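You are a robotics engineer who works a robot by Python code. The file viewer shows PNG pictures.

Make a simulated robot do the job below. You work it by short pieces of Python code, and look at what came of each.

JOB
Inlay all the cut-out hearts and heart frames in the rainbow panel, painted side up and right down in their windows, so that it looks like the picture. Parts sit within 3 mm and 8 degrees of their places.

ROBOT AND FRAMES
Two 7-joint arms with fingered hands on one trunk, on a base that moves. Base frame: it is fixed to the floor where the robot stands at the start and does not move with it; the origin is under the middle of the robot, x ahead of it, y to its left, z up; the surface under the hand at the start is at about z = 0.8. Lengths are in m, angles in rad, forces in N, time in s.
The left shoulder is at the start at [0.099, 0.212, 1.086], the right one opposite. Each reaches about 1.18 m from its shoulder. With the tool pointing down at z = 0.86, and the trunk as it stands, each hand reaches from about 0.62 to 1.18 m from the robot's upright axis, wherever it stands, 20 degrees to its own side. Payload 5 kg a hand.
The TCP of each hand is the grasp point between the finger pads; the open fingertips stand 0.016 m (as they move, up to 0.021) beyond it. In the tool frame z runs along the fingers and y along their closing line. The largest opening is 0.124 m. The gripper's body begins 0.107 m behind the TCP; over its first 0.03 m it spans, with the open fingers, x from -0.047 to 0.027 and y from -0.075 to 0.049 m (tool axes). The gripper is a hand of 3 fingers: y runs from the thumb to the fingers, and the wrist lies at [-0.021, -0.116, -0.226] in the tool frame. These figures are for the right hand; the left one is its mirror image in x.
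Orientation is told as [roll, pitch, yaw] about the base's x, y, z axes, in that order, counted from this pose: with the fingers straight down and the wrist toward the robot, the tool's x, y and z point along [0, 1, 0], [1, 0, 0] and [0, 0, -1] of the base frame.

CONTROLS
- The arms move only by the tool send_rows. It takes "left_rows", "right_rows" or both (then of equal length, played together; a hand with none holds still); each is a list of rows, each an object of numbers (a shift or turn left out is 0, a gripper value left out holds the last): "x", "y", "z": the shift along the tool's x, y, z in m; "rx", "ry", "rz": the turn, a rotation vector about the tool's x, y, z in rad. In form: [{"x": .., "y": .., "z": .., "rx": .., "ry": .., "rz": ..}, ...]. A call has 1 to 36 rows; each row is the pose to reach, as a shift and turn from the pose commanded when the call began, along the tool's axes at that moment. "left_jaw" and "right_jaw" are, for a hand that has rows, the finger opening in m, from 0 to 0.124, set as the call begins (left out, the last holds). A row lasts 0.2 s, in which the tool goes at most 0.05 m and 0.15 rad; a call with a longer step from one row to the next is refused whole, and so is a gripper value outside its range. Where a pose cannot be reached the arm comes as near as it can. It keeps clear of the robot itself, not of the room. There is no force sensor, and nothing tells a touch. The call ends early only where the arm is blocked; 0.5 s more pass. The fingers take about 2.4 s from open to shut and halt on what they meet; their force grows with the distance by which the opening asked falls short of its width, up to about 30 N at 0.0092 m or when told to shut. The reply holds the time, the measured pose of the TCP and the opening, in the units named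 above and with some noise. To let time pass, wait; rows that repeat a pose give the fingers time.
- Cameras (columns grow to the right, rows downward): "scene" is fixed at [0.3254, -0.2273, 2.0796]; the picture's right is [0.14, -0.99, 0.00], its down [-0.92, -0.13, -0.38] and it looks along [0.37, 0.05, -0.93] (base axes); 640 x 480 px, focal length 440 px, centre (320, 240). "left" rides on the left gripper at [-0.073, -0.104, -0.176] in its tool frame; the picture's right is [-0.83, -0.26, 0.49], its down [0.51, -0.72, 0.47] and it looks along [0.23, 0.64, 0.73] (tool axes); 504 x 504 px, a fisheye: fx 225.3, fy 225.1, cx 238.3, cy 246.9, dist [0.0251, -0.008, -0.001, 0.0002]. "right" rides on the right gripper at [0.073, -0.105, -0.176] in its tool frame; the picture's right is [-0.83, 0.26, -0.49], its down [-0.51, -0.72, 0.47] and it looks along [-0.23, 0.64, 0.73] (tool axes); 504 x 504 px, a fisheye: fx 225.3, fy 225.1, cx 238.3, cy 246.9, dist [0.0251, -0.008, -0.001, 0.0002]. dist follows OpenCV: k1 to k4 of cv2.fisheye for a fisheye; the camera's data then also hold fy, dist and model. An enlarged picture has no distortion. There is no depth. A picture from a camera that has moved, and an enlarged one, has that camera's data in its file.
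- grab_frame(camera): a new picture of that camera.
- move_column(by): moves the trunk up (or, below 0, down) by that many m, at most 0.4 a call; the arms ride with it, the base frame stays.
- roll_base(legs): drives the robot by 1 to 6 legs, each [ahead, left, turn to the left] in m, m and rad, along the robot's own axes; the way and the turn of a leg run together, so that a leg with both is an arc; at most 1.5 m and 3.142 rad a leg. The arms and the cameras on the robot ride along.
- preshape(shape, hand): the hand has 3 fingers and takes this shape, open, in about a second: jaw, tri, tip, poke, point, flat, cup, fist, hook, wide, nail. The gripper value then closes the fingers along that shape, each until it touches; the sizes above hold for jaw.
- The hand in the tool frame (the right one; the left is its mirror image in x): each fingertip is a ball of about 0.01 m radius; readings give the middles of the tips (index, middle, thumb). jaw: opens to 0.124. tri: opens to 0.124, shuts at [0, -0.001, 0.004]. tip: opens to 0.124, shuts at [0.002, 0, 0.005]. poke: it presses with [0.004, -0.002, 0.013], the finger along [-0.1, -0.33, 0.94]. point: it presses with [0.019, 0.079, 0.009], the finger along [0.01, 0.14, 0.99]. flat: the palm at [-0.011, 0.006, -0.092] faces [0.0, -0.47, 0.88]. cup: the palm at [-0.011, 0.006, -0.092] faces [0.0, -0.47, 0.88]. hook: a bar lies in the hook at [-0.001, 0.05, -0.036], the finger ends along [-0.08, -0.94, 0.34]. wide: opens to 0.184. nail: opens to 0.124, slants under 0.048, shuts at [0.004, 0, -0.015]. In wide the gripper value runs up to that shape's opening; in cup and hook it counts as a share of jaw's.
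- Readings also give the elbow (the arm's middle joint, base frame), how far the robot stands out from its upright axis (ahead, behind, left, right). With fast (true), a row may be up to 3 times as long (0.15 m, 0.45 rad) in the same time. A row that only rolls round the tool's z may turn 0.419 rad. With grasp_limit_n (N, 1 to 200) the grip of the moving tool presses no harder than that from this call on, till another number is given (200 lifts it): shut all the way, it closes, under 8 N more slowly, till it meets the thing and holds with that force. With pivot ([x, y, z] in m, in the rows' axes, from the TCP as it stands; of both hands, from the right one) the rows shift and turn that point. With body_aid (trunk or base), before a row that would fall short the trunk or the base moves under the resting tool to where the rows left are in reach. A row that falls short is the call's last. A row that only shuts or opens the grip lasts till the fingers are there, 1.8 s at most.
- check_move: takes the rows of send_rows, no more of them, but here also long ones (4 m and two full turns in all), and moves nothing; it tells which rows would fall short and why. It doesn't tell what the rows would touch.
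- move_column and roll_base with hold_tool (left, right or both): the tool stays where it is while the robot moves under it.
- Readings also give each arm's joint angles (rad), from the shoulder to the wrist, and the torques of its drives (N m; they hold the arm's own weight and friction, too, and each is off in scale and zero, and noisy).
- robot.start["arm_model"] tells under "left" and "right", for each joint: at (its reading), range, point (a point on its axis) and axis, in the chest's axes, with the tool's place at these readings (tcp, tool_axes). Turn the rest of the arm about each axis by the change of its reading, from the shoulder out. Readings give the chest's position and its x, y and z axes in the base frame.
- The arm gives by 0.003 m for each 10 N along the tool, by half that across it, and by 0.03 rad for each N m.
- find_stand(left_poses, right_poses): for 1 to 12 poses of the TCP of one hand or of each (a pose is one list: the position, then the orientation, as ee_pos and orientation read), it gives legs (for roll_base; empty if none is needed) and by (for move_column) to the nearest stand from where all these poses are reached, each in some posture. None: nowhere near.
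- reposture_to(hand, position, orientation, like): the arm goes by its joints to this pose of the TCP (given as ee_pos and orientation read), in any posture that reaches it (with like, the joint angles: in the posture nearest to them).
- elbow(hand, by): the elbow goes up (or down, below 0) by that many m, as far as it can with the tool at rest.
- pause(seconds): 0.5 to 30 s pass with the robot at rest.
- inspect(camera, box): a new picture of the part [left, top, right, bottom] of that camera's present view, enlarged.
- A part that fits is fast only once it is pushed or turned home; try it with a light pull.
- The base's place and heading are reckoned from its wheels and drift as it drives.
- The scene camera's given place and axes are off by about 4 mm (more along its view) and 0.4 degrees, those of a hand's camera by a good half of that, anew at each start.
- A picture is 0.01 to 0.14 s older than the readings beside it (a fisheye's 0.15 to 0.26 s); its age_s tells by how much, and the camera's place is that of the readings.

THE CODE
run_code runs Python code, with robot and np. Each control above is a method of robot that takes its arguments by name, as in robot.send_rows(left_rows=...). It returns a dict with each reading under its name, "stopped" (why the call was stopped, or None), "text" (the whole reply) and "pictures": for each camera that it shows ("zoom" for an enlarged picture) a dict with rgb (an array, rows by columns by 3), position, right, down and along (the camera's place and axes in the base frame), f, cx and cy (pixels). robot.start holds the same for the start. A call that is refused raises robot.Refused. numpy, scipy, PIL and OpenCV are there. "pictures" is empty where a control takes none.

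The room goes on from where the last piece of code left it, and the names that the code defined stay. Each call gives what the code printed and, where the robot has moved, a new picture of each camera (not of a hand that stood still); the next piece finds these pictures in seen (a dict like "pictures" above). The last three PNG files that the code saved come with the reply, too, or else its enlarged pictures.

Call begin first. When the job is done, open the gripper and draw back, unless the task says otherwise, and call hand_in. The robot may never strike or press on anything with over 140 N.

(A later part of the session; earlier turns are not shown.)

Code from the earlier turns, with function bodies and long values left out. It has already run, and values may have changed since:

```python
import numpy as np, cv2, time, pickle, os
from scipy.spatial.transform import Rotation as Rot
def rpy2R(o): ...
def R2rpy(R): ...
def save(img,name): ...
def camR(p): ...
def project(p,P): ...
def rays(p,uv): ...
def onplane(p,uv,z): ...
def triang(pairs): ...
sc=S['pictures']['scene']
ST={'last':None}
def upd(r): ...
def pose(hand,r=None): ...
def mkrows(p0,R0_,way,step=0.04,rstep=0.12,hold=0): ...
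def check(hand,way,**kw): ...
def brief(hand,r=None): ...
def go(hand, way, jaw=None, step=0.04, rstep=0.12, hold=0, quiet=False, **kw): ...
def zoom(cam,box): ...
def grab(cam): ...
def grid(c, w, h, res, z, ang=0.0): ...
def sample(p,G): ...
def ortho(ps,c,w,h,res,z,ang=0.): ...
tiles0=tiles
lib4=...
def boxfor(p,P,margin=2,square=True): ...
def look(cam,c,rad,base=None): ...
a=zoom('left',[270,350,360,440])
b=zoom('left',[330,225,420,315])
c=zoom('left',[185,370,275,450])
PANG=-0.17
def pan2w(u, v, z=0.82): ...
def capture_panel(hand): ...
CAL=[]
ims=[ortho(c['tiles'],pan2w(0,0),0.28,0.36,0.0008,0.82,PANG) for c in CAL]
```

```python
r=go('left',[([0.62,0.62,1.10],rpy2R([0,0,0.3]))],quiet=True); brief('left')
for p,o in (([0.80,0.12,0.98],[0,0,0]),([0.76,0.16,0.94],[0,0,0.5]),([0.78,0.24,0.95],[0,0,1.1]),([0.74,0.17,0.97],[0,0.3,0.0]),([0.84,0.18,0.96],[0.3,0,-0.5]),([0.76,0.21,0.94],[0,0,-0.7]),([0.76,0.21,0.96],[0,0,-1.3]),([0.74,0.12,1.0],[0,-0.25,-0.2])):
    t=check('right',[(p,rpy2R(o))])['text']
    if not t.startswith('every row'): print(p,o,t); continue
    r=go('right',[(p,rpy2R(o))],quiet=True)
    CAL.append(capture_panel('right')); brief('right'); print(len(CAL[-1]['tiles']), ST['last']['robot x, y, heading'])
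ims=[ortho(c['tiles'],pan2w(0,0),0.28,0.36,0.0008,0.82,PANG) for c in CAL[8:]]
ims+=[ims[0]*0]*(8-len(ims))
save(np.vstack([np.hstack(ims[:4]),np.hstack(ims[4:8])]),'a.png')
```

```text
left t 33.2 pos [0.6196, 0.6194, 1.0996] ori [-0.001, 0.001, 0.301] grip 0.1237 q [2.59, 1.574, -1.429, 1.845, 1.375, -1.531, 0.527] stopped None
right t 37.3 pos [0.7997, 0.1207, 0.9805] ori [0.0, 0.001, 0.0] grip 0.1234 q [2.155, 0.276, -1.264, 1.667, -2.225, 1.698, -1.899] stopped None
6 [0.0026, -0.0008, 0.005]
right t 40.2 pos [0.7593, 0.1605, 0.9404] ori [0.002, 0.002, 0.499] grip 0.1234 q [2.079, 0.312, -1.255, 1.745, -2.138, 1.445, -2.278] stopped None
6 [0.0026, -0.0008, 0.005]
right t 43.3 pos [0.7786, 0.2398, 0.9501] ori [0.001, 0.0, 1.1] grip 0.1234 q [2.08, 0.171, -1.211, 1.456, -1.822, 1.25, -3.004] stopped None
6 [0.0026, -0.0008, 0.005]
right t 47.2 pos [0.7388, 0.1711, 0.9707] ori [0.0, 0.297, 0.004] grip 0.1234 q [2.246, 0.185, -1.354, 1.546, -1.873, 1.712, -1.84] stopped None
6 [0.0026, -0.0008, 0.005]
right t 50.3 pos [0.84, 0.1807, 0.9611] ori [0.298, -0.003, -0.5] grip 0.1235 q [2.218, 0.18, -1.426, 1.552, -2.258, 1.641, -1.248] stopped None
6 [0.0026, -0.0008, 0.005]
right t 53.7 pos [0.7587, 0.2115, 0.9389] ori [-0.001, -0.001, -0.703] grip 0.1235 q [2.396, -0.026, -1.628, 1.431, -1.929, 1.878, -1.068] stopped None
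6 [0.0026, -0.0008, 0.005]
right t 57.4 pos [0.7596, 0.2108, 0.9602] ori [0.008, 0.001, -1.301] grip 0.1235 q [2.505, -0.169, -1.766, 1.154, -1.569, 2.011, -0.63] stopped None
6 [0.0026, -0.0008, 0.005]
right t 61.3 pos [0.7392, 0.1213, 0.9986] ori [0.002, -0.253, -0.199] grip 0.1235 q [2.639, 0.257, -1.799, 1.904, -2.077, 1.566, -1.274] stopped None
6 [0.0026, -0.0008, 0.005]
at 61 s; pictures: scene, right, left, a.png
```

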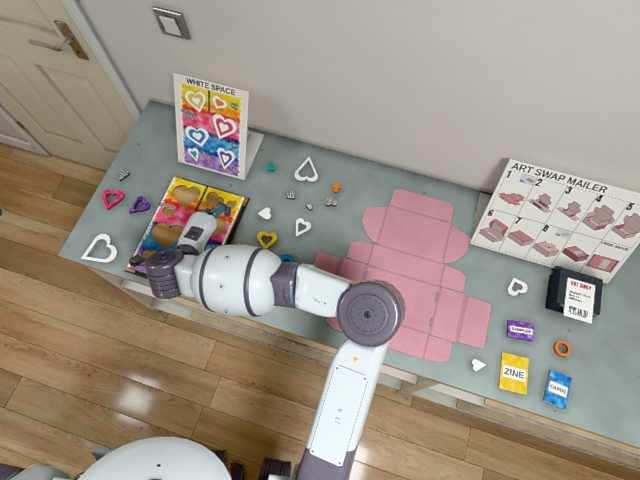

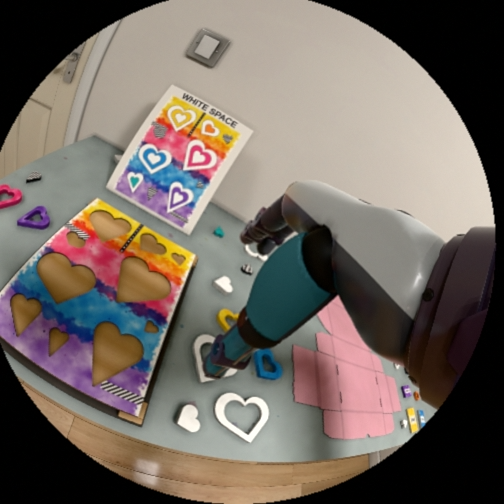

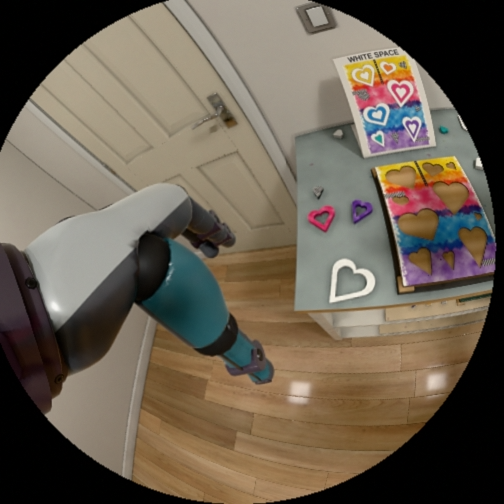

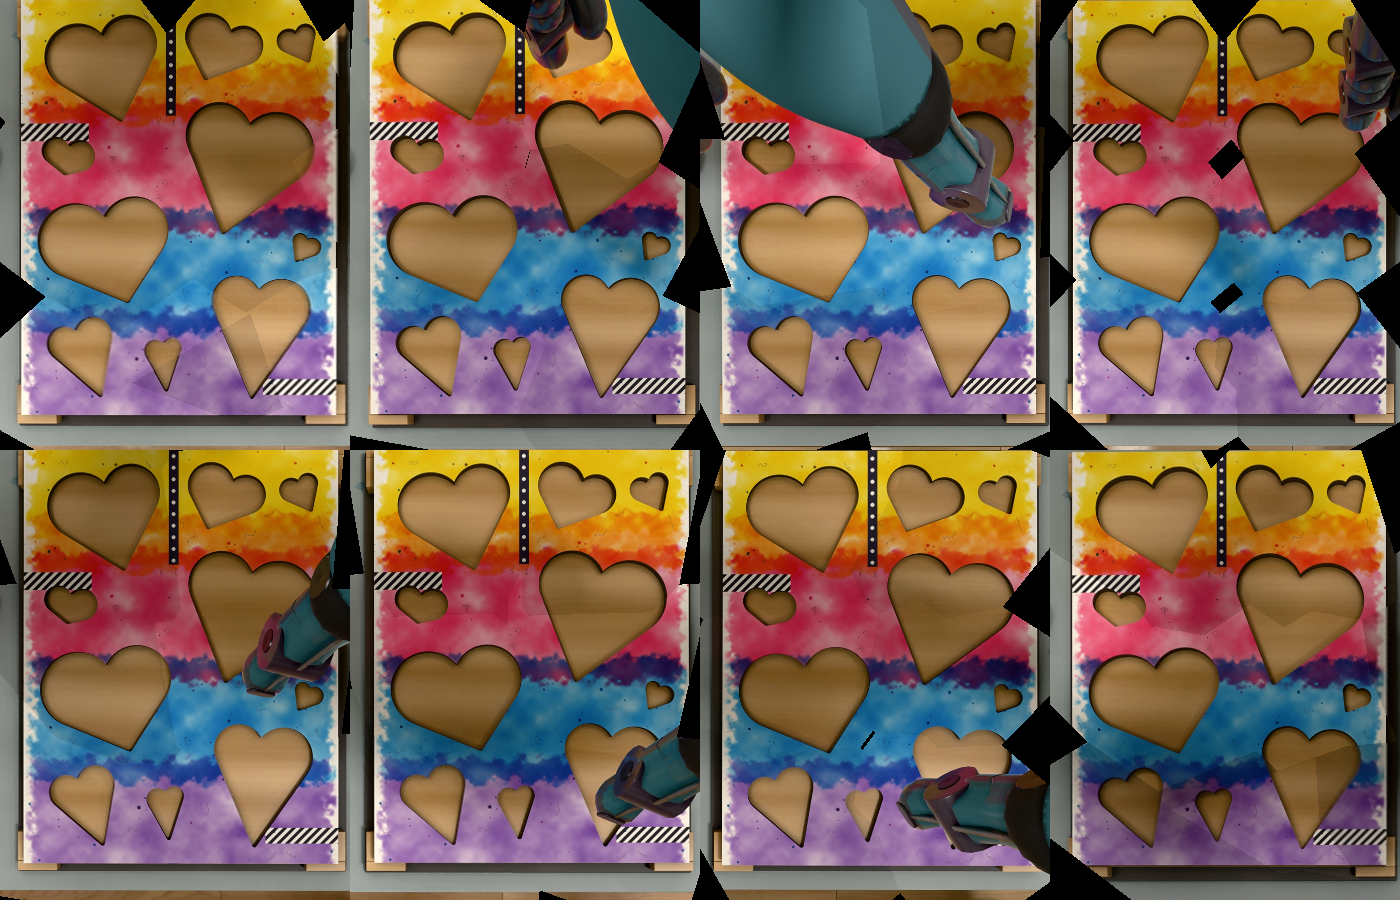

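```python
from scipy import ndimage as ndi, optimize as opt
RES=0.0003; PC=pan2w(0,0)
G=grid(PC,0.29,0.38,RES,0.82,PANG)
def hp(im,s=5):
    f=im.astype(np.float32); f=np.log(f+25)
    return cv2.GaussianBlur(f,(0,0),0.8)-cv2.GaussianBlur(f,(0,0),s)
ref=ortho(CAL[7]['tiles'],PC,0.29,0.38,RES,0.82,PANG)
save(ref,'a.png')
hsv=cv2.cvtColor(ref,cv2.COLOR_RGB2HSV)
print(ref.shape)
for pt in [(300,230),(700,500),(300,700),(700,1000),(500,100),(450,420),(600,370),(200,380)]: print(pt,ref[pt[1],pt[0]],hsv[pt[1],pt[0]])
```

```text
(1267, 967, 3)
(300, 230) [198 160 104] [ 18 121 198]
(700, 500) [169 127  71] [ 17 148 169]
(300, 700) [183 143  92] [ 17 127 183]
(700, 1000) [173 132  83] [ 16 133 173]
(500, 100) [232 190  14] [ 24 240 232]
(450, 420) [226  73 104] [174 173 226]
(600, 370) [149 112  62] [ 17 149 149]
(200, 380) [230  94 119] [174 151 230]
at 61 s; pictures: a.png
```

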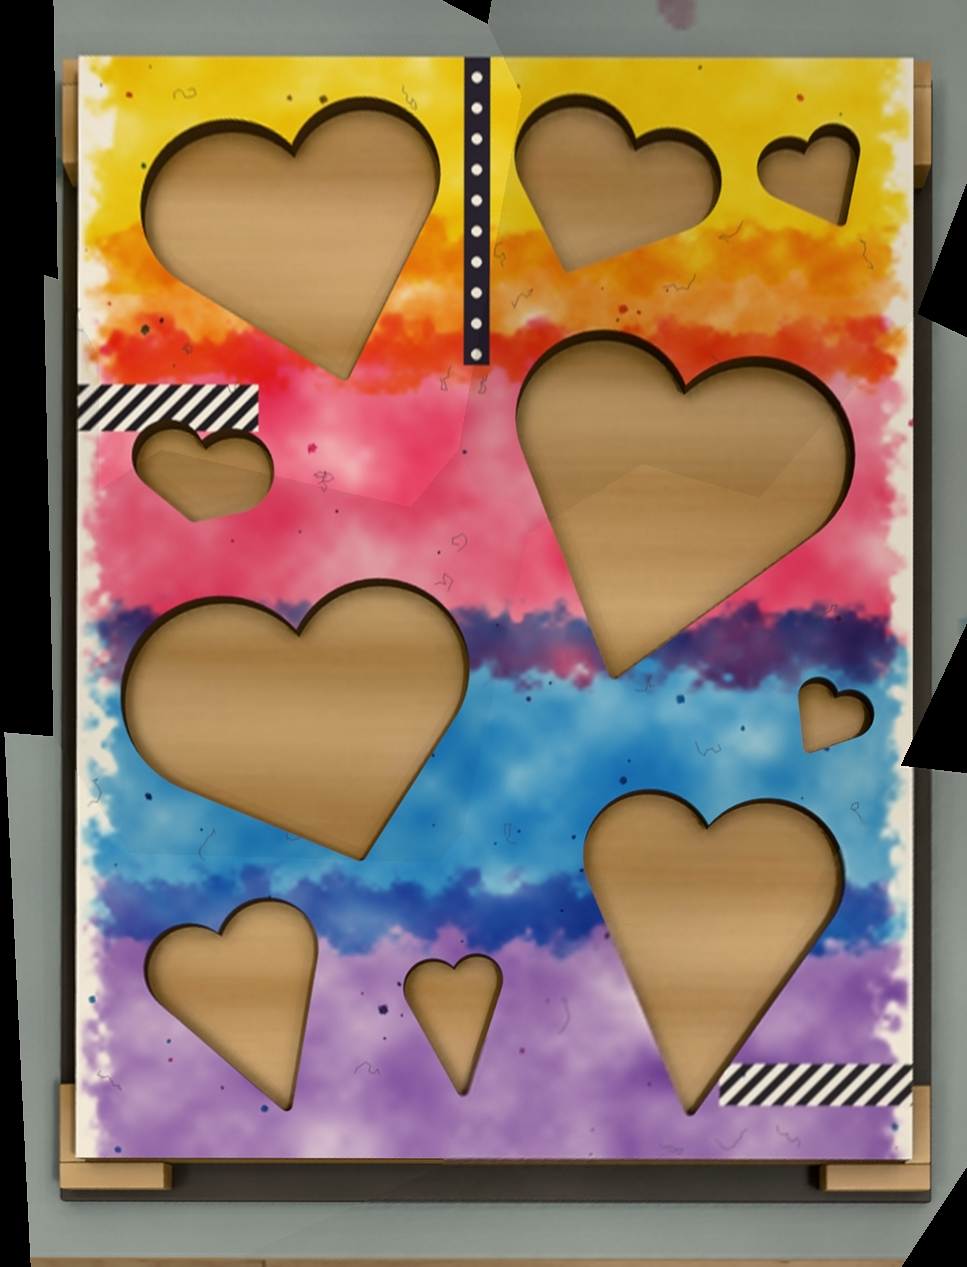

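```python
wood=((hsv[...,0]>=12)&(hsv[...,0]<=21)&(hsv[...,1]<200)&(hsv[...,1]>80)&(hsv[...,2]<210))
wood[:70]=0; wood[1150:]=0; wood[:,:100]=0; wood[:,890:]=0
wood=ndi.binary_opening(wood,iterations=4)
lab,n=ndi.label(wood); print(n)
win0=ndi.binary_dilation(wood,iterations=16)
pm=np.zeros(wood.shape,bool); pm[62:1152,82:908]=1; pm&=~win0
H=hp(ref); hw=20
okc=ndi.binary_erosion(pm,np.ones((2*hw+1,2*hw+1)))
g=cv2.cvtColor(ref,cv2.COLOR_RGB2GRAY)
ev=sum(cv2.cornerMinEigenVal(H[...,k].copy(),25,3) for k in range(3))
ev[~okc]=0
pts=[]; e=ev.copy()
while len(pts)<160:
    i=np.unravel_index(np.argmax(e),e.shape)
    if e[i]<=0: break
    pts.append(i[::-1]); cv2.circle(e,(int(i[1]),int(i[0])),24,0,-1)
pts=np.array(pts); print(len(pts))
def match(Hv,valid,Href,pts,hw,sr,init=None,thr=0.7):
    out=[]
    for k,(x,y) in enumerate(pts):
        x0,y0=(x,y) if init is None else np.round(init[k]).astype(int)
        if x0-hw-sr<0 or y0-hw-sr<0 or x0+hw+sr>=Hv.shape[1] or y0+hw+sr>=Hv.shape[0]: continue
        T=Href[y-hw:y+hw+1,x-hw:x+hw+1]; I=Hv[y0-hw-sr:y0+hw+sr+1,x0-hw-sr:x0+hw+sr+1]
        c=cv2.matchTemplate(I,T,cv2.TM_CCOEFF_NORMED); j,i=np.unravel_index(np.argmax(c),c.shape)
        if c[j,i]<thr or j in (0,2*sr) or i in (0,2*sr): continue
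        dx=0.5*(c[j,i-1]-c[j,i+1])/(c[j,i-1]-2*c[j,i]+c[j,i+1]); dy=0.5*(c[j-1,i]-c[j+1,i])/(c[j-1,i]-2*c[j,i]+c[j+1,i])
        xx,yy=x0+i-sr+dx,y0+j-sr+dy
        if not valid[int(yy)-hw:int(yy)+hw+1,int(xx)-hw:int(xx)+hw+1].all(): continue
        out.append((k,xx,yy,c[j,i]))
    return np.array(out).reshape(-1,4)
def gpos(G,xy):
    return G[0,0]+xy[:,:1]*(G[0,1]-G[0,0])+xy[:,1:2]*(G[1,0]-G[0,0])
VIEWS=CAL+[dict(hand='scene',tiles=tiles0,base=tiles0[0])]
OBS=[]
for vi,v in enumerate(VIEWS):
    im=ortho(v['tiles'],PC,0.29,0.38,RES,0.82,PANG); valid=im.sum(2)>0
    m=match(hp(im),valid,H,pts,hw,30)
    d=m[:,1:3]-pts[m[:,0].astype(int)]
    A,inl=cv2.estimateAffine2D(pts[m[:,0].astype(int)].astype(np.float32),m[:,1:3].astype(np.float32),ransacReprojThreshold=2.5)
    m=m[inl[:,0]>0]
    P=gpos(G,m[:,1:3]); b=v['tiles'][0]
    dc=(P-b['position'])@camR(b); dc/=np.linalg.norm(dc,axis=1,keepdims=True)
    OBS.append((m[:,0].astype(int),dc))
    print(vi,v['hand'],len(m),np.median(d,0)*RES*1000)
```

```text
13
160
0 left 142 [ 0.6844 -2.201 ]
1 left 96 [-2.4606 -4.0717]
2 left 116 [-3.2279 -5.2014]
3 left 122 [-1.7245 -3.4924]
4 left 145 [ 0.5079 -2.1096]
5 left 130 [ 0.859  -3.7672]
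6 left 126 [ 3.5367 -4.9338]
7 left 159 [-0.  0.]
8 right 135 [-0.8336 -6.4819]
9 right 120 [-1.7153 -7.3856]
10 right 99 [-0.3912 -6.8327]
11 right 111 [ 0.0397 -6.2665]
12 right 129 [ 1.0298 -7.4371]
13 right 128 [ 1.4497 -7.7475]
14 right 126 [ 0.0735 -5.9434]
15 right 139 [-0.3618 -5.6927]
16 scene 154 [0.3359 6.566 ]
at 61 s; pictures: none, as the robot has not moved
```

```python
from scipy.sparse import lil_matrix
P0=gpos(G,pts.astype(float))
hi={'left':0,'right':1,'scene':2}
NV=len(VIEWS)
def unpack(x):
    he=x[:18].reshape(3,6); pl=x[18:21]; pv=x[21:21+6*NV].reshape(NV,6); xy=x[21+6*NV:].reshape(-1,2)
    return he,pl,pv,xy
def resid(x,per=False):
    he,pl,pv,xy=unpack(x); out=[]
    P=np.c_[P0[:,:2]+xy, 0.82+pl[0]+pl[1]*(P0[:,0]-PC[0])+pl[2]*(P0[:,1]-PC[1])]
    for vi,v in enumerate(VIEWS):
        b=v['tiles'][0]; Rg=camR(b); h=he[hi[v['hand']]]
        R=Rot.from_rotvec(pv[vi,3:]).as_matrix()@Rg@Rot.from_rotvec(h[3:]).as_matrix(); c=b['position']+Rg@h[:3]+pv[vi,:3]
        k,dc=OBS[vi]; d=dc@R.T; q=P[k]-c
        e=q-d*(q*d).sum(1,keepdims=True)
        out.append(e.ravel()/0.0001)
    if per: return out
    out.append((he[:,:3]/np.array([[0.003],[0.003],[0.006]])).ravel()); out.append((he[:,3:]/0.006).ravel())
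    out.append((pv[:,:3]/0.0003).ravel()); out.append((pv[:,3:]/0.001).ravel()); out.append(xy.ravel()/0.02); out.append(pl[1:]/0.005)
    return np.concatenate(out)
x0=np.zeros(21+6*NV+2*len(P0))
t=time.time()
sol=opt.least_squares(resid,x0,loss='soft_l1',f_scale=2,x_scale=0.001,max_nfev=25)
he,pl,pv,xy=unpack(sol.x); print(time.time()-t)
print('he mm/mrad',he*1000); print('plane',pl); print('per view',pv*1000)
print([round(float(np.sqrt((e**2).mean()*3))*0.1,3) for e in resid(sol.x,True)])
J=sol.jac; C=np.linalg.inv(J.T@J); print(np.sqrt(np.diag(C))[:21]*1000)
```

```text
30.662815809249878
he mm/mrad [[ 1.3929 -1.2291  5.6864  1.0154  1.0072 -0.3729]
 [-0.8138  1.7664  1.8647 -1.0189 -1.781   4.325 ]
 [ 2.0261 -4.8433  2.98    2.9307  0.6146  2.5768]]
plane [ 0.0006 -0.0011 -0.0002]
per view [[ 0.2664  0.637   0.1222  0.4733  1.6659  0.4536]
 [-0.0789 -0.9771 -0.2378 -0.9938  0.2267  0.1728]
 [ 0.5515  0.0566 -0.0867 -0.2054  0.8803  0.1595]
 [ 0.0949 -0.6464  0.0163 -0.8286 -0.0411 -1.6601]
 [-0.9701 -0.3265 -1.1792  0.3128  0.238  -0.3746]
 [-1.4224 -0.7052  0.6969  0.3565 -0.428   1.3017]
 [-0.6931  0.5229 -0.354   1.0161  1.3046 -0.5764]
 [ 0.6345 -1.0513  1.2053 -0.2403 -0.2532  0.415 ]
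 [ 0.1719  0.1515 -0.9102 -0.7513  0.6861 -0.1631]
 [ 0.0177  0.3523 -0.9587  0.549   0.1135 -0.5233]
 [ 0.2006  0.8105  0.5972  1.2058  1.7522 -0.7307]
 [ 0.3241  0.0714  0.4648  0.785  -0.4241  1.5433]
 [-1.6717  0.3945 -0.3633 -0.6877  0.568   0.4257]
 [-1.681   0.7999  0.3696  0.318   0.2387 -0.4946]
 [-1.2236 -0.9772  0.023   0.007   0.169   1.6188]
 [ 0.0614  0.1895  0.0508 -0.4585 -0.6061 -1.7413]
 [-0.002   0.0003 -0.917   0.0299 -0.3327 -0.0601]]
[0.099, 0.073, 0.06, 0.086, 0.085, 0.068, 0.071, 0.052, 0.101, 0.079, 0.105, 0.08, 0.074, 0.08, 0.056, 0.075, 0.072]
[0.3407 0.3248 0.5276 0.7122 0.7295 0.9793 0.3361 0.3425 0.5418 0.7206 0.7371 0.9832 1.1391 0.9037 2.352  1.1257 1.1626 1.4665 0.6976 0.4713 0.4596]
at 61 s; pictures: none, as the robot has not moved
```

```python
def fitall(x,useF,sp=0.0005,sr=0.001,iters=4):
    def res(x):
        he,pl,pv,xy=unpack(x[:-9]); fs=x[-9:].reshape(3,3); out=[]
        P=np.c_[P0[:,:2]+xy, 0.82+pl[0]+pl[1]*(P0[:,0]-PC[0])+pl[2]*(P0[:,1]-PC[1])]
        for vi,v in enumerate(VIEWS):
            b=v['tiles'][0]; Rg=RG[vi]; h=he[hi[v['hand']]]; f=fs[hi[v['hand']]]
            R=Rot.from_rotvec(pv[vi,3:]).as_matrix()@Rg@Rot.from_rotvec(h[3:]).as_matrix(); c=b['position']+Rg@h[:3]+pv[vi,:3]
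            k,dc=OBS[vi]; dd=dc.copy(); dd[:,:2]=dd[:,:2]*(1+f[0])+dd[:,2:]*f[1:]; dd/=np.linalg.norm(dd,axis=1,keepdims=True)
            d=dd@R.T; q=P[k]-c
            e=q-d*(q*d).sum(1,keepdims=True)
            out.append(e.ravel()/0.0001)
        out+= [(he[:,:3]/np.array([[0.003],[0.003],[0.006]])).ravel(),(he[:,3:]/0.006).ravel(),(pv[:,:3]/sp).ravel(),(pv[:,3:]/sr).ravel(),xy.ravel()/0.02,pl[1:]/0.002,fs[:2].ravel()/(0.01 if useF else 1e-6),fs[2]/1e-6]
        return np.concatenate(out)
    for it in range(iters):
        r0=res(x); J=np.stack([(res(x+1e-6*np.eye(len(x))[i])-r0)/1e-6 for i in range(len(x))],1)
        w=1/np.sqrt(np.maximum(1,np.abs(r0)/2.0)); nobs=sum(len(o[0])*3 for o in OBS); w[nobs:]=1
        x=x-np.linalg.lstsq(J*w[:,None],r0*w,rcond=None)[0]
    r0=res(x); print('cost',(r0[:nobs]**2).mean(),(r0[nobs:]**2).sum())
    return x
RG=[camR(v['tiles'][0]) for v in VIEWS]
for useF in (False,True):
    x=fitall(np.r_[sol.x,np.zeros(9)],useF,iters=3)
    he,pl,pv,xy=unpack(x[:-9]); print('he',he*1000,'pl',pl,'fs',x[-9:]*1000); print(pv*1000)
    if not useF: xA=x
    else: xB=x
```

```text
cost 0.20565588303513552 118.95328508698975
he [[ 1.0896 -1.629   5.0535  1.5129  0.7091 -0.7314]
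 [-0.3794  1.6144  1.2748 -0.2842 -1.6012  4.3566]
 [ 3.3231 -4.1821 -0.6508  3.9045  0.8699  2.2585]] pl [ 0.0003 -0.0003 -0.0003] fs [0. 0. 0. 0. 0. 0. 0. 0. 0.]
[[ 0.5788  0.8376  0.1428  0.4909  1.4142  0.5057]
 [-0.0164 -0.6992 -0.4074 -0.522  -0.2594  0.2399]
 [ 0.7988  0.2815 -0.1835  0.3567  0.1313  0.1953]
 [ 0.0721 -0.6066  0.1111 -0.7169 -0.2844 -1.6199]
 [-0.476  -0.4178 -1.1178  0.0872 -0.1718 -0.5061]
 [-1.099  -0.9013  0.6328 -0.0494 -0.7211  1.3243]
 [-0.2101  0.3462 -0.2882  0.259   0.6215 -0.5535]
 [ 0.7718 -0.8746  1.1724 -0.2513 -0.4387  0.5015]
 [ 0.5066  0.0787 -0.7846 -0.9966  0.4615 -0.2379]
 [ 0.0994  0.2273 -1.0302  0.033  -0.2066 -0.5848]
 [ 0.2982  0.7344  0.6137  0.3743  1.1975 -0.7995]
 [ 0.443   0.1406  0.623   0.5493 -0.5502  1.5302]
 [-0.988   0.6014 -0.1422 -0.5572  0.2924  0.5867]
 [-1.1627  1.0777  0.3612  0.5974 -0.0919 -0.5471]
 [-0.5219 -0.8437  0.1598  0.6319 -0.5885  1.597 ]
 [ 0.3257  0.1225  0.1219 -0.4793 -0.7858 -1.8233]
 [ 0.0283 -0.0192  0.0151  0.017  -0.1071 -0.0672]]
cost 0.19422033132753203 117.89357647831501
he [[ 0.9899 -1.8103  3.8474  3.3058 -1.1053 -0.8464]
 [-0.3112  1.5352  1.0696  0.0423 -1.7958  4.2707]
 [ 3.5286 -4.588  -1.5463  3.6873  0.8877  2.1114]] pl [ 0.0004 -0.0006 -0.0003] fs [-1.9637  1.712   2.1375  0.0429  0.257   0.2737  0.      0.      0.    ]
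[[ 0.5123  0.7988  0.19    0.6999  1.2861  0.5498]
 [-0.0025 -0.7062 -0.5401 -0.5382 -0.3458  0.2644]
 [ 0.8198  0.3008 -0.2206  0.2185  0.2353  0.1608]
 [ 0.2049 -0.6951  0.1157 -0.4479  0.256  -1.4244]
 [-0.5018 -0.3311 -1.0291 -0.2188 -0.3594 -0.7315]
 [-1.0527 -0.9112  0.591   0.122  -0.6151  1.3472]
 [-0.2166  0.3247 -0.2657  0.3596  0.5951 -0.519 ]
 [ 0.6536 -0.8275  1.1613 -0.2888 -0.6764  0.3442]
 [ 0.4987  0.0907 -0.7933 -1.1153  0.3705 -0.3025]
 [ 0.1322  0.189  -1.0613  0.092  -0.1207 -0.5438]
 [ 0.3205  0.7577  0.6661  0.2808  1.3656 -0.7726]
 [ 0.371   0.1648  0.594   0.4175 -0.5975  1.5347]
 [-0.9733  0.6601 -0.0817 -0.5939  0.2382  0.5817]
 [-1.1833  1.0643  0.3512  0.6344 -0.1332 -0.5106]
 [-0.5164 -0.8655  0.198   0.7149 -0.5705  1.6312]
 [ 0.3504  0.0901  0.1025 -0.4879 -0.8728 -1.8676]
 [ 0.0287 -0.0206  0.022   0.0141 -0.1014 -0.0636]]
at 61 s; pictures: none, as the robot has not moved
```

```python
he,pl,pv,xy=unpack(xA[:-9])
HE={k:he[i].copy() for k,i in hi.items()}
ZP=0.82+pl[0]
lib5=r'''
def setpose(p,R,c):
    q=dict(p); q['position']=np.array(c); q['right'],q['down'],q['along']=R[:,0].copy(),R[:,1].copy(),R[:,2].copy(); return q
def fix(p,cam,pv=None):
    Rg=camR(p); h=HE[cam]
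    R=Rg@Rot.from_rotvec(h[3:]).as_matrix(); c=p['position']+Rg@h[:3]
    if pv is not None: R=Rot.from_rotvec(pv[3:]).as_matrix()@R; c=c+pv[:3]
    return setpose(p,R,c)
'''
open('lib5.py','w').write(lib5); exec(lib5)
FV=[[fix(t,v['hand'],pv[vi]) for t in v['tiles']] for vi,v in enumerate(VIEWS)]
RES=0.0002; PC=np.array([0.808,0.263,ZP])
stack=[]
for vi in range(16):
    im=ortho(FV[vi],PC,0.27,0.35,RES,ZP,PANG).astype(np.float32); im[im.sum(2)==0]=np.nan; stack.append(im)
stack=np.array(stack)
import warnings; warnings.simplefilter('ignore')
REF=np.nan_to_num(np.nanmedian(stack,0)).astype(np.uint8)
GREF=grid(PC,0.27,0.35,RES,ZP,PANG)
save(REF,'ref.png'); print(REF.shape)
```

```text
(1750, 1350, 3)
at 61 s; pictures: ref.png
```

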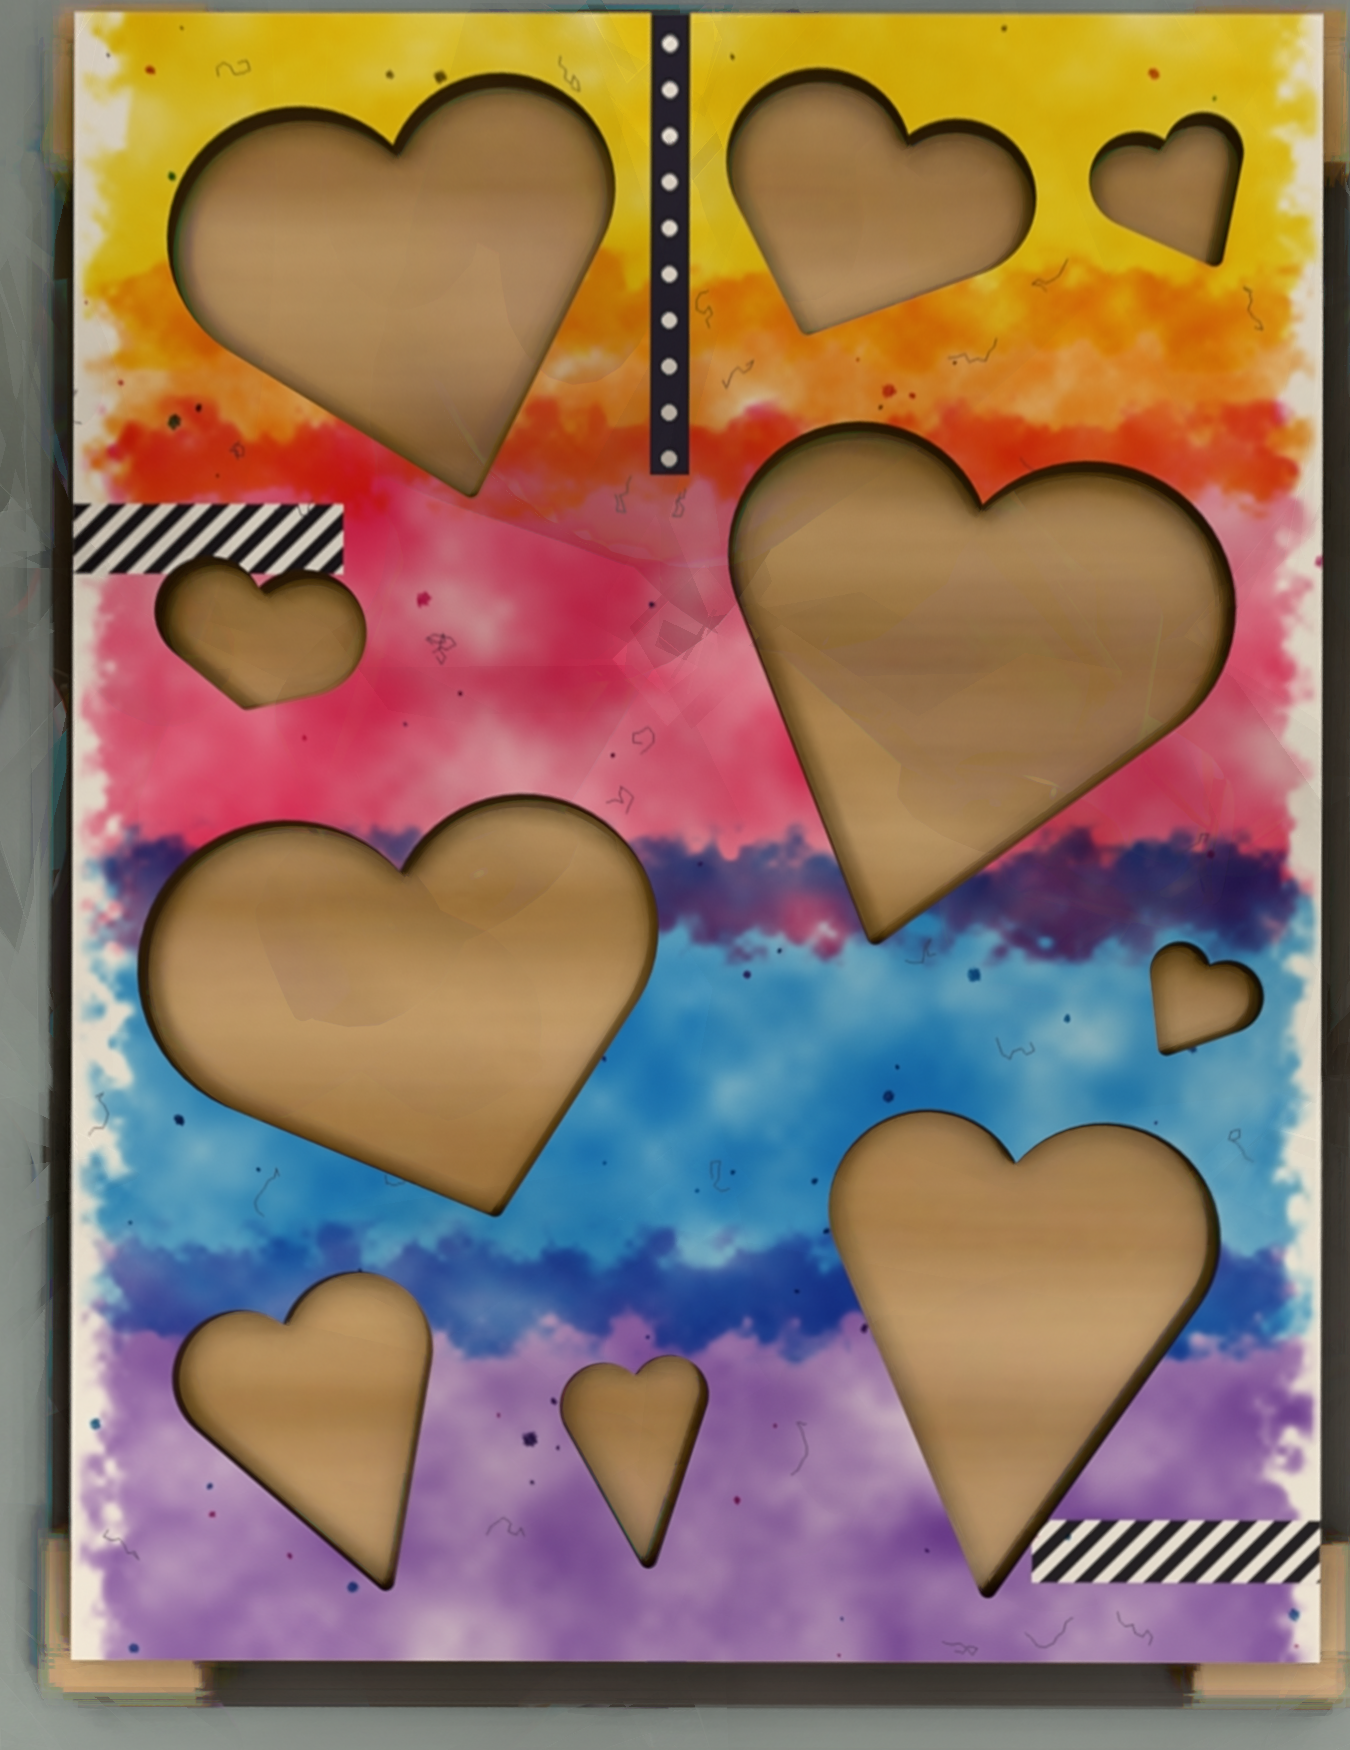

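```python
lib6=r'''
from scipy import ndimage as ndi, optimize as opt
def rot2(a): return np.array([[np.cos(a),-np.sin(a)],[np.sin(a),np.cos(a)]])
def sd_cone(P,c,r,t):
    # hull of circle (c,r) and point t
    h=np.linalg.norm(t-c); u=(t-c)/h; Q=P-c; y=Q@u; x=np.abs(Q[...,0]*u[1]-Q[...,1]*u[0])
    b=r/h; a=np.sqrt(max(1-b*b,1e-9)); k=-b*x+a*y
    return np.where(k<0,np.hypot(x,y)-r,np.where(k>a*h,np.hypot(x,y-h),a*x+b*y-r))
def sdh(P,h):
    # h: c1x c1y r1 c2x c2y r2 tx ty ; exact outside, near the rim inside
    return np.minimum(sd_cone(P,h[0:2],h[2],h[6:8]),sd_cone(P,h[3:5],h[5],h[6:8]))
def outline(h,off=0.,ds=0.001):
    c1,r1,c2,r2,t=h[0:2],h[2],h[3:5],h[5],h[6:8]
    d=np.linalg.norm(c2-c1); u=(c2-c1)/d; n=np.array([-u[1],u[0]])
    if n@(t-c1)>0: n=-n
    R1,R2=r1+off,r2+off
    a=(R1*R1-R2*R2+d*d)/(2*d); notch=c1+a*u+np.sqrt(max(R1*R1-a*a,0))*n
    Ps=[];Ns=[]
    for c,r,o in ((c1,r1,c2),(c2,r2,c1)):
        hh=np.linalg.norm(t-c); a0=np.arctan2(*(t-c)[::-1]); be=np.arccos(r/hh)
        v=t-c; w=o-c; s=-np.sign(v[0]*w[1]-v[1]*w[0])
        at=a0+s*be; nt=np.array([np.cos(at),np.sin(at)]); tp=c+r*nt
        L=np.linalg.norm(tp-t); k=np.linspace(0,1,max(2,int(L/ds)),endpoint=False)[:,None]
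        P=t+(tp-t)*k+off*nt; N=np.tile(nt,(len(P),1))
        an=np.arctan2(*(notch-c)[::-1]); sw=((an-at)*s)%(2*np.pi)
        aa=at+s*np.linspace(0,sw,max(3,int(sw*(r+off)/ds)))
        NN=np.stack([np.cos(aa),np.sin(aa)],1)
        Ps.append(np.vstack([P,c+(r+off)*NN])); Ns.append(np.vstack([N,NN]))
    return np.vstack([Ps[0],Ps[1][::-1]]),np.vstack([Ns[0],Ns[1][::-1]])
def hmove(h,x,y,a):
    R=rot2(a); t=np.array([x,y]); return np.r_[R@h[0:2]+t,h[2],R@h[3:5]+t,h[5],R@h[6:8]+t]
def hcentroid(h):
    P,_=outline(h,0,0.0003); x,y=P[:,0],P[:,1]; x1,y1=np.roll(x,-1),np.roll(y,-1); c=x*y1-x1*y; A=c.sum()/2
    return np.array([((x+x1)*c).sum(),((y+y1)*c).sum()])/(6*A),abs(A)
def hpose(h):
    c,A=hcentroid(h); v=(h[0:2]+h[3:5])/2-h[6:8]; return np.array([c[0],c[1],np.arctan2(v[1],v[0])])
def hlocal(h):
    x,y,a=hpose(h); return hmove(hmove(h,-x,-y,0),0,0,-a)
def w2g(G,P):
    A=np.stack([(G[0,1]-G[0,0])[:2],(G[1,0]-G[0,0])[:2]],1); return (np.asarray(P)[...,:2]-G[0,0,:2])@np.linalg.inv(A).T
def g2w(G,xy):
    xy=np.asarray(xy,float); return G[0,0,:2]+xy[...,:1]*(G[0,1]-G[0,0])[:2]+xy[...,1:2]*(G[1,0]-G[0,0])[:2]
def draw(im,uv,col=(0,255,0),closed=True,th=1):
    cv2.polylines(im,[np.round(np.asarray(uv)*16).astype(np.int32)],closed,col,th,cv2.LINE_AA,4)
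'''
open('lib6.py','w').write(lib6); exec(lib6)
Winit={'Y':(300,240,133,500,187,115,472,497),'O':(820,160,93,957,198,80,806,335),'S1':(1137,180,48,1203,153,42,1217,268),
'S2':(210,610,55,305,632,61,246,710),'P':(861,555,132,1088,608,147,874,945),'B':(288,970,150,524,928,135,497,1217),'S3':(1179,971,30,1227,997,37,1164,1056),
'T':(241,1379,68,360,1345,73,388,1592),'S4':(604,1407,44,670,1394,39,649,1570),'V':(927,1209,99,1105,1239,116,987,1600)}
def px2h(G,v,res): 
    return np.r_[g2w(G,v[0:2]),v[2]*res,g2w(G,v[3:5]),v[5]*res,g2w(G,v[6:8])]
WIN={}; im=REF.copy()
for k,v in Winit.items():
    h=px2h(GREF,np.array(v,float),0.0002)
    for it,w in enumerate((0.0012,0.0008,0.0006)):
        P,N=outline(h,0,0.0005); s=np.linspace(-w,w,int(2*w/0.00005)+1)
        uv=w2g(GREF,P[:,None]+N[:,None]*s[None,:,None]).astype(np.float32)
        pr=cv2.remap(REF.astype(np.float32),uv[...,0],uv[...,1],cv2.INTER_CUBIC)
        gm=np.linalg.norm(ndi.gaussian_filter1d(pr,2,axis=1,order=1),axis=2)
        j=np.argmax(gm*np.linspace(0.8,1.2,len(s)),1); E=P+N*s[j][:,None]
        ok=(np.linalg.norm(P-h[6:8],axis=1)>0.005)&(gm.max(1)>1.5)
        so=opt.least_squares(lambda x:sdh(E[ok],x)/0.0001,h,loss='cauchy',x_scale=0.001); h=so.x
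    WIN[k]=h; print(k,'rms mm',np.median(np.abs(so.fun))*0.1,'local',hlocal(h)*1000,'pose',hpose(h))
    draw(im,w2g(GREF,outline(h)[0]))
save(im,'a.png')
```

```text
Y rms mm 0.03240050471126424 local [  8.8075  18.4866  26.5155   8.5983 -22.9018  23.0877 -50.8392  -2.2076] pose [0.9389 0.2964 0.0836]
O rms mm 0.02373901008860882 local [  1.4241  12.4119  18.6269   7.8475 -15.3608  15.9615 -31.1913  -1.4744] pose [ 0.9351  0.2015 -0.6631]
S1 rms mm 0.022690178415348157 local [  3.9298   6.0843   9.7327   3.1998  -8.17     8.0902 -19.6475  -1.0428] pose [0.9272 0.1414 0.2784]
S2 rms mm 0.030321098936323367 local [  2.653   10.8588  10.9616   0.4431  -8.2693  12.8278 -16.6068   1.2948] pose [ 0.8702  0.3363 -0.2906]
P rms mm 0.023130236504839696 local [ 11.8298  25.4864  26.4355  13.2426 -21.348   29.6984 -64.1356   2.0692] pose [ 0.8435  0.1977 -0.4411]
B rms mm 0.02916490073816974 local [ 10.4246  21.2978  29.9947   2.5772 -25.8398  27.1959 -50.5715  -2.271 ] pose [0.7956 0.3199 0.1642]
S3 rms mm 0.02394605450444301 local [  2.4567   6.0847   6.1068   2.8656  -4.4955   7.3739 -14.783    0.7946] pose [ 0.766   0.1636 -0.7039]
T rms mm 0.02629669852143371 local [ 11.3251  12.6162  13.7698   8.455  -11.0482  15.4189 -40.8439   0.784 ] pose [0.7149 0.3509 0.2077]
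S4 rms mm 0.020249447459564154 local [  7.212    6.1954   8.8655   8.7006  -7.0306   7.9317 -28.4681  -0.4176] pose [ 0.6978  0.2895 -0.0938]
V rms mm 0.03296482305999854 local [ 16.8916  19.5638  19.9062  13.6037 -16.0935  23.3057 -61.7486   1.7352] pose [ 0.7124  0.2097 -0.249 ]
at 61 s; pictures: a.png
```

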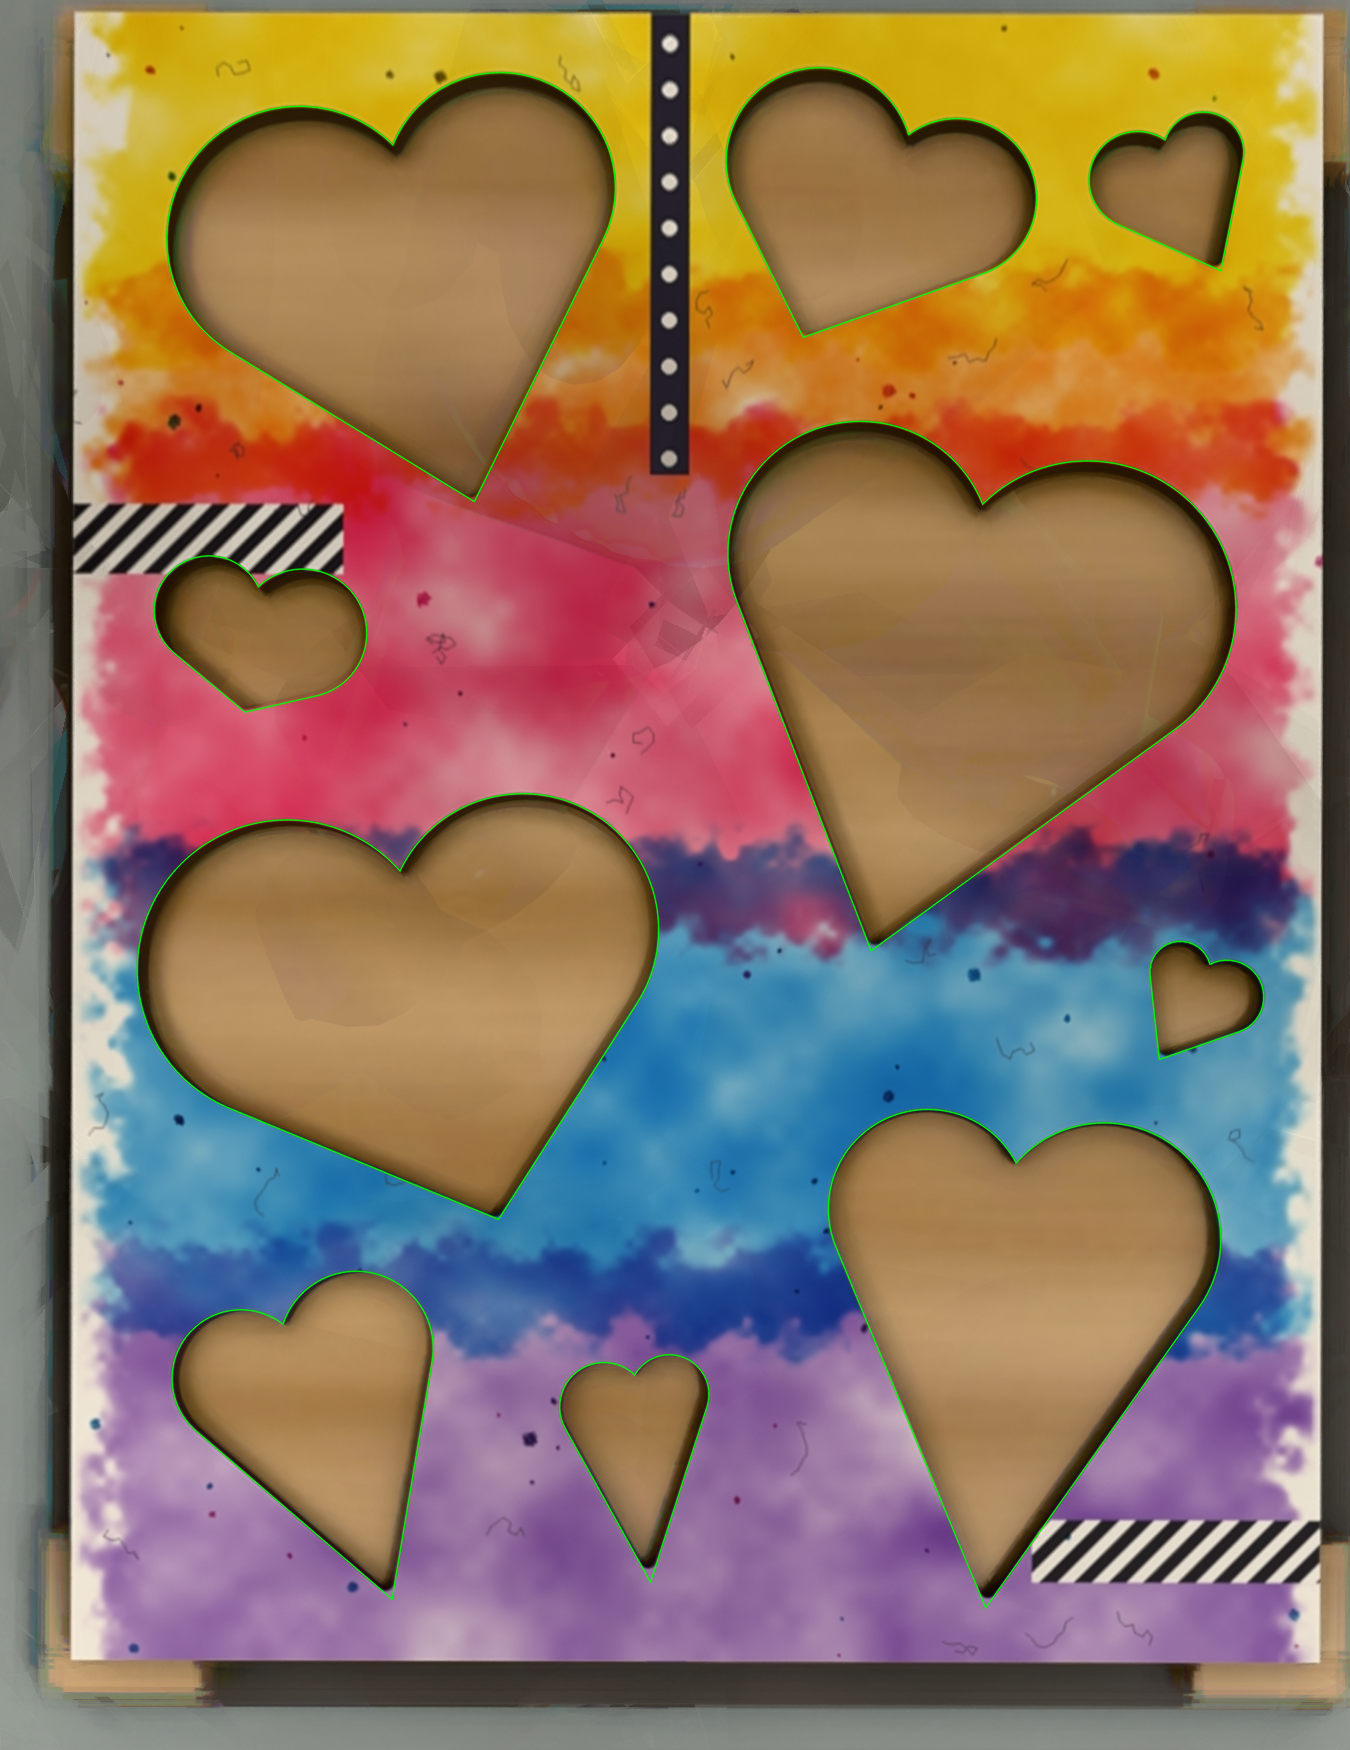

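```python
lib7=r'''
def hp(im,s=5):
    f=np.log(im.astype(np.float32)+25)
    return cv2.GaussianBlur(f,(0,0),0.8)-cv2.GaussianBlur(f,(0,0),s)
def localize(tiles,verbose=True,mask=None,sr=14,minn=8):
    # tiles share one (mount-corrected) camera pose; refine it on the panel's texture
    out=tiles; info=None
    for it in range(2):
        im=ortho(out,PC,0.27,0.35,LRES,ZP,PANG); valid=im.sum(2)>0
        m=match(hp(im),valid,LH,LPTS,LHW,sr if it==0 else 4,thr=0.65)
        if len(m)<minn:
            if verbose: print('localize: too few',len(m))
            return tiles,None
        k=m[:,0].astype(int)
        A,inl=cv2.estimateAffine2D(LPTS[k].astype(np.float32),m[:,1:3].astype(np.float32),ransacReprojThreshold=2.0)
        m=m[inl[:,0]>0]; k=m[:,0].astype(int)
        if len(m)<minn:
            if verbose: print('localize: too few',len(m))
            return tiles,None
        b=out[0]; Rg=camR(b); P=gpos(LG,LPTS[k].astype(float)); Q=gpos(LG,m[:,1:3])
        dc=(Q-b['position'])@Rg; dc/=np.linalg.norm(dc,axis=1,keepdims=True)
        R0_=camR(tiles[0]); c0=tiles[0]['position']
        def res(x):
            d=dc@(Rot.from_rotvec(x[3:]).as_matrix()@R0_).T; q=P-(c0+x[:3])
            return np.r_[(q-d*(q*d).sum(1,keepdims=True)).ravel()/0.0001,x[:3]/LSP,x[3:]/LSR]
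        so=opt.least_squares(res,np.zeros(6),loss='soft_l1',f_scale=2,x_scale=0.001); x=so.x
        out=[setpose(t,Rot.from_rotvec(x[3:]).as_matrix()@R0_,c0+x[:3]) for t in tiles]
        info=dict(n=len(m),x=x,rms=np.sqrt((so.fun[:-6]**2).mean()*3)*0.1,span=np.ptp(P[:,:2],axis=0))
    if verbose: print('loc n',info['n'],'dx',info['x']*1000,'rms %.3f'%info['rms'],'span',info['span'])
    return out,info
def shoot(cam,targets,panel=True,verbose=True,prad=0.075):
    # targets: list of (centre, radius). returns corrected tiles: targets first, then panel tiles
    b=fix(grab(cam),cam); T=[fix(look(cam,c,r,base=b),cam) for c,r in targets]; Pn=[]
    if panel:
        for u in (-0.062,0.062):
            for v in (-0.11,0,0.11):
                c=pan2w(u,v); d=c-b['position']; d/=np.linalg.norm(d)
                if d@b['along']<0.6: continue
                try: Pn.append(fix(look(cam,c,prad,base=b),cam))
                except Exception as e: pass
        if Pn:
            o,info=localize(Pn,verbose)
            R,c=camR(o[0]),o[0]['position']
            T=[setpose(t,R,c) for t in T]; Pn=o
    return T,Pn
'''
open('lib7.py','w').write(lib7); exec(lib7)
LRES=0.0003; LHW=18; LSP=0.001; LSR=0.0015
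LG=grid(PC,0.27,0.35,LRES,ZP,PANG)
uv=w2g(GREF,LG).astype(np.float32); LIM=cv2.remap(cv2.GaussianBlur(REF,(0,0),0.6),uv[...,0],uv[...,1],cv2.INTER_CUBIC)
LH=hp(LIM)
pm=(uv[...,0]>80)&(uv[...,0]<1314)&(uv[...,1]>20)&(uv[...,1]<1652)
for h in WIN.values(): pm&=sdh(LG[...,:2],h)>0.0015
okc=ndi.binary_erosion(pm,np.ones((2*LHW+1,2*LHW+1)))
e=sum(cv2.cornerMinEigenVal(LH[...,k].copy(),25,3) for k in range(3)); e[~okc]=0
LPTS=[]
while len(LPTS)<220:
    i=np.unravel_index(np.argmax(e),e.shape)
    if e[i]<=0: break
    LPTS.append(i[::-1]); cv2.circle(e,(int(i[1]),int(i[0])),20,0,-1)
LPTS=np.array(LPTS)
# rough part places from the first mosaic
G0=grid((0.85,0.2),0.85,0.6,0.0005,0.812,-0.17)
rough={'S4':(168,465,.025),'P1':(172,645,.045),'V1':(378,635,.045),'P0':(290,990,.065),'T1':(1078,108,.025),'V0':(1318,60,.06),'O1':(1533,122,.025),'S2':(1535,232,.028),'S1':(1273,265,.025),'S3':(1413,303,.02),
'wa':(1160,440,.03),'T0':(1415,460,.04),'Y1':(1230,608,.042),'B1':(1415,725,.048),'Y0':(1190,780,.056),'B0':(1322,945,.062),'wb':(1138,995,.028)}
sc0=tiles0[0]; scf=fix(sc0,'scene')
RP={}
for k,(u,v,r) in rough.items():
    P=np.r_[g2w(G0,(u,v)),0.812]; RP[k]=(onplane(scf,project(sc0,P),0.812),r)
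RP['O0']=(onplane(fix(sc,'scene'),(517,287),0.812),0.045); RP['wc']=(onplane(fix(sc,'scene'),(478,365),0.812),0.03); RP['wd']=(np.array([1.22,0.39,0.812]),0.04)
for k in RP: print(k,RP[k])
PV={k:[] for k in RP}
rightset=['T1','V0','O1','S2','S1','S3','wa','T0','Y1','B1','Y0','B0','wb']
def survey(hand,p,o,keys):
    t=check(hand,[(p,rpy2R(o))])['text']
    if not t.startswith('every row'): print(p,o,t); return
    go(hand,[(p,rpy2R(o))],quiet=True); upd(robot.pause(seconds=1.5)); brief(hand)
    T,Pn=shoot(hand,[(RP[k][0],RP[k][1]+0.005) for k in keys])
    for k,t in zip(keys,T): PV[k].append(t)
survey('right',[0.86,-0.17,0.96],[0,0,0],rightset)
survey('right',[0.70,-0.14,0.96],[0,0,0.1],rightset)
ims=[[ortho([t],RP[k][0],0.13,0.13,0.0005,0.812) for k in rightset] for t in []]
def sheet(keys,idx,size=0.13,res=0.0005,n=7,z=0.812):
    ims=[ortho([PV[k][i]],RP[k][0],size,size,res,z) for i in idx for k in keys]
    while len(ims)%n: ims.append(ims[0]*0)
    return np.vstack([np.hstack(ims[i:i+n]) for i in range(0,len(ims),n)])
save(sheet(rightset,[0,1]),'a.png')
```

```text
S4 (array([0.9874, 0.524 , 0.812 ]), 0.025)
P1 (array([0.8978, 0.5373, 0.812 ]), 0.045)
V1 (array([0.885 , 0.4345, 0.812 ]), 0.045)
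P0 (array([0.7169, 0.5082, 0.812 ]), 0.065)
T1 (array([1.0856, 0.0431, 0.812 ]), 0.025)
V0 (array([ 1.0886, -0.0797,  0.812 ]), 0.06)
O1 (array([ 1.0393, -0.1807,  0.812 ]), 0.025)
S2 (array([ 0.9846, -0.1722,  0.812 ]), 0.028)
S1 (array([ 0.9909, -0.0398,  0.812 ]), 0.025)
S3 (array([ 0.96  , -0.1058,  0.812 ]), 0.02)
wa (array([0.914, 0.031, 0.812]), 0.03)
T0 (array([ 0.8821, -0.0933,  0.812 ]), 0.04)
Y1 (array([0.8248, 0.0108, 0.812 ]), 0.042)
B1 (array([ 0.7509, -0.0706,  0.812 ]), 0.048)
Y0 (array([0.7431, 0.0453, 0.812 ]), 0.056)
B0 (array([ 0.6502, -0.0058,  0.812 ]), 0.062)
wb (array([0.6413, 0.0894, 0.812 ]), 0.028)
O0 (array([ 0.7805, -0.7604,  0.812 ]), 0.045)
wc (array([ 0.536 , -0.6465,  0.812 ]), 0.03)
wd (array([1.22 , 0.39 , 0.812]), 0.04)
right t 65.4 pos [0.861, -0.1698, 0.959] ori [-0.002, -0.004, 0.002] grip 0.1235 q [2.539, 0.773, -1.829, 1.728, -1.892, 1.147, -2.087] stopped None
Traceback (most recent call last):
  File "code18", line 81, in <module>
    survey('right',[0.86,-0.17,0.96],[0,0,0],rightset)
    ~~~~~~^^^^^^^^^^^^^^^^^^^^^^^^^^^^^^^^^^^^^^^^^^^^
  File "code18", line 79, in survey
    T,Pn=shoot(hand,[(RP[k][0],RP[k][1]+0.005) for k in keys])
         ~~~~~^^^^^^^^^^^^^^^^^^^^^^^^^^^^^^^^^^^^^^^^^^^^^^^^
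Refused: -11 is not a number from 0 to 504
at 65 s; pictures: scene, right, 212_zoom.png, 213_zoom.png, 214_zoom.png
```

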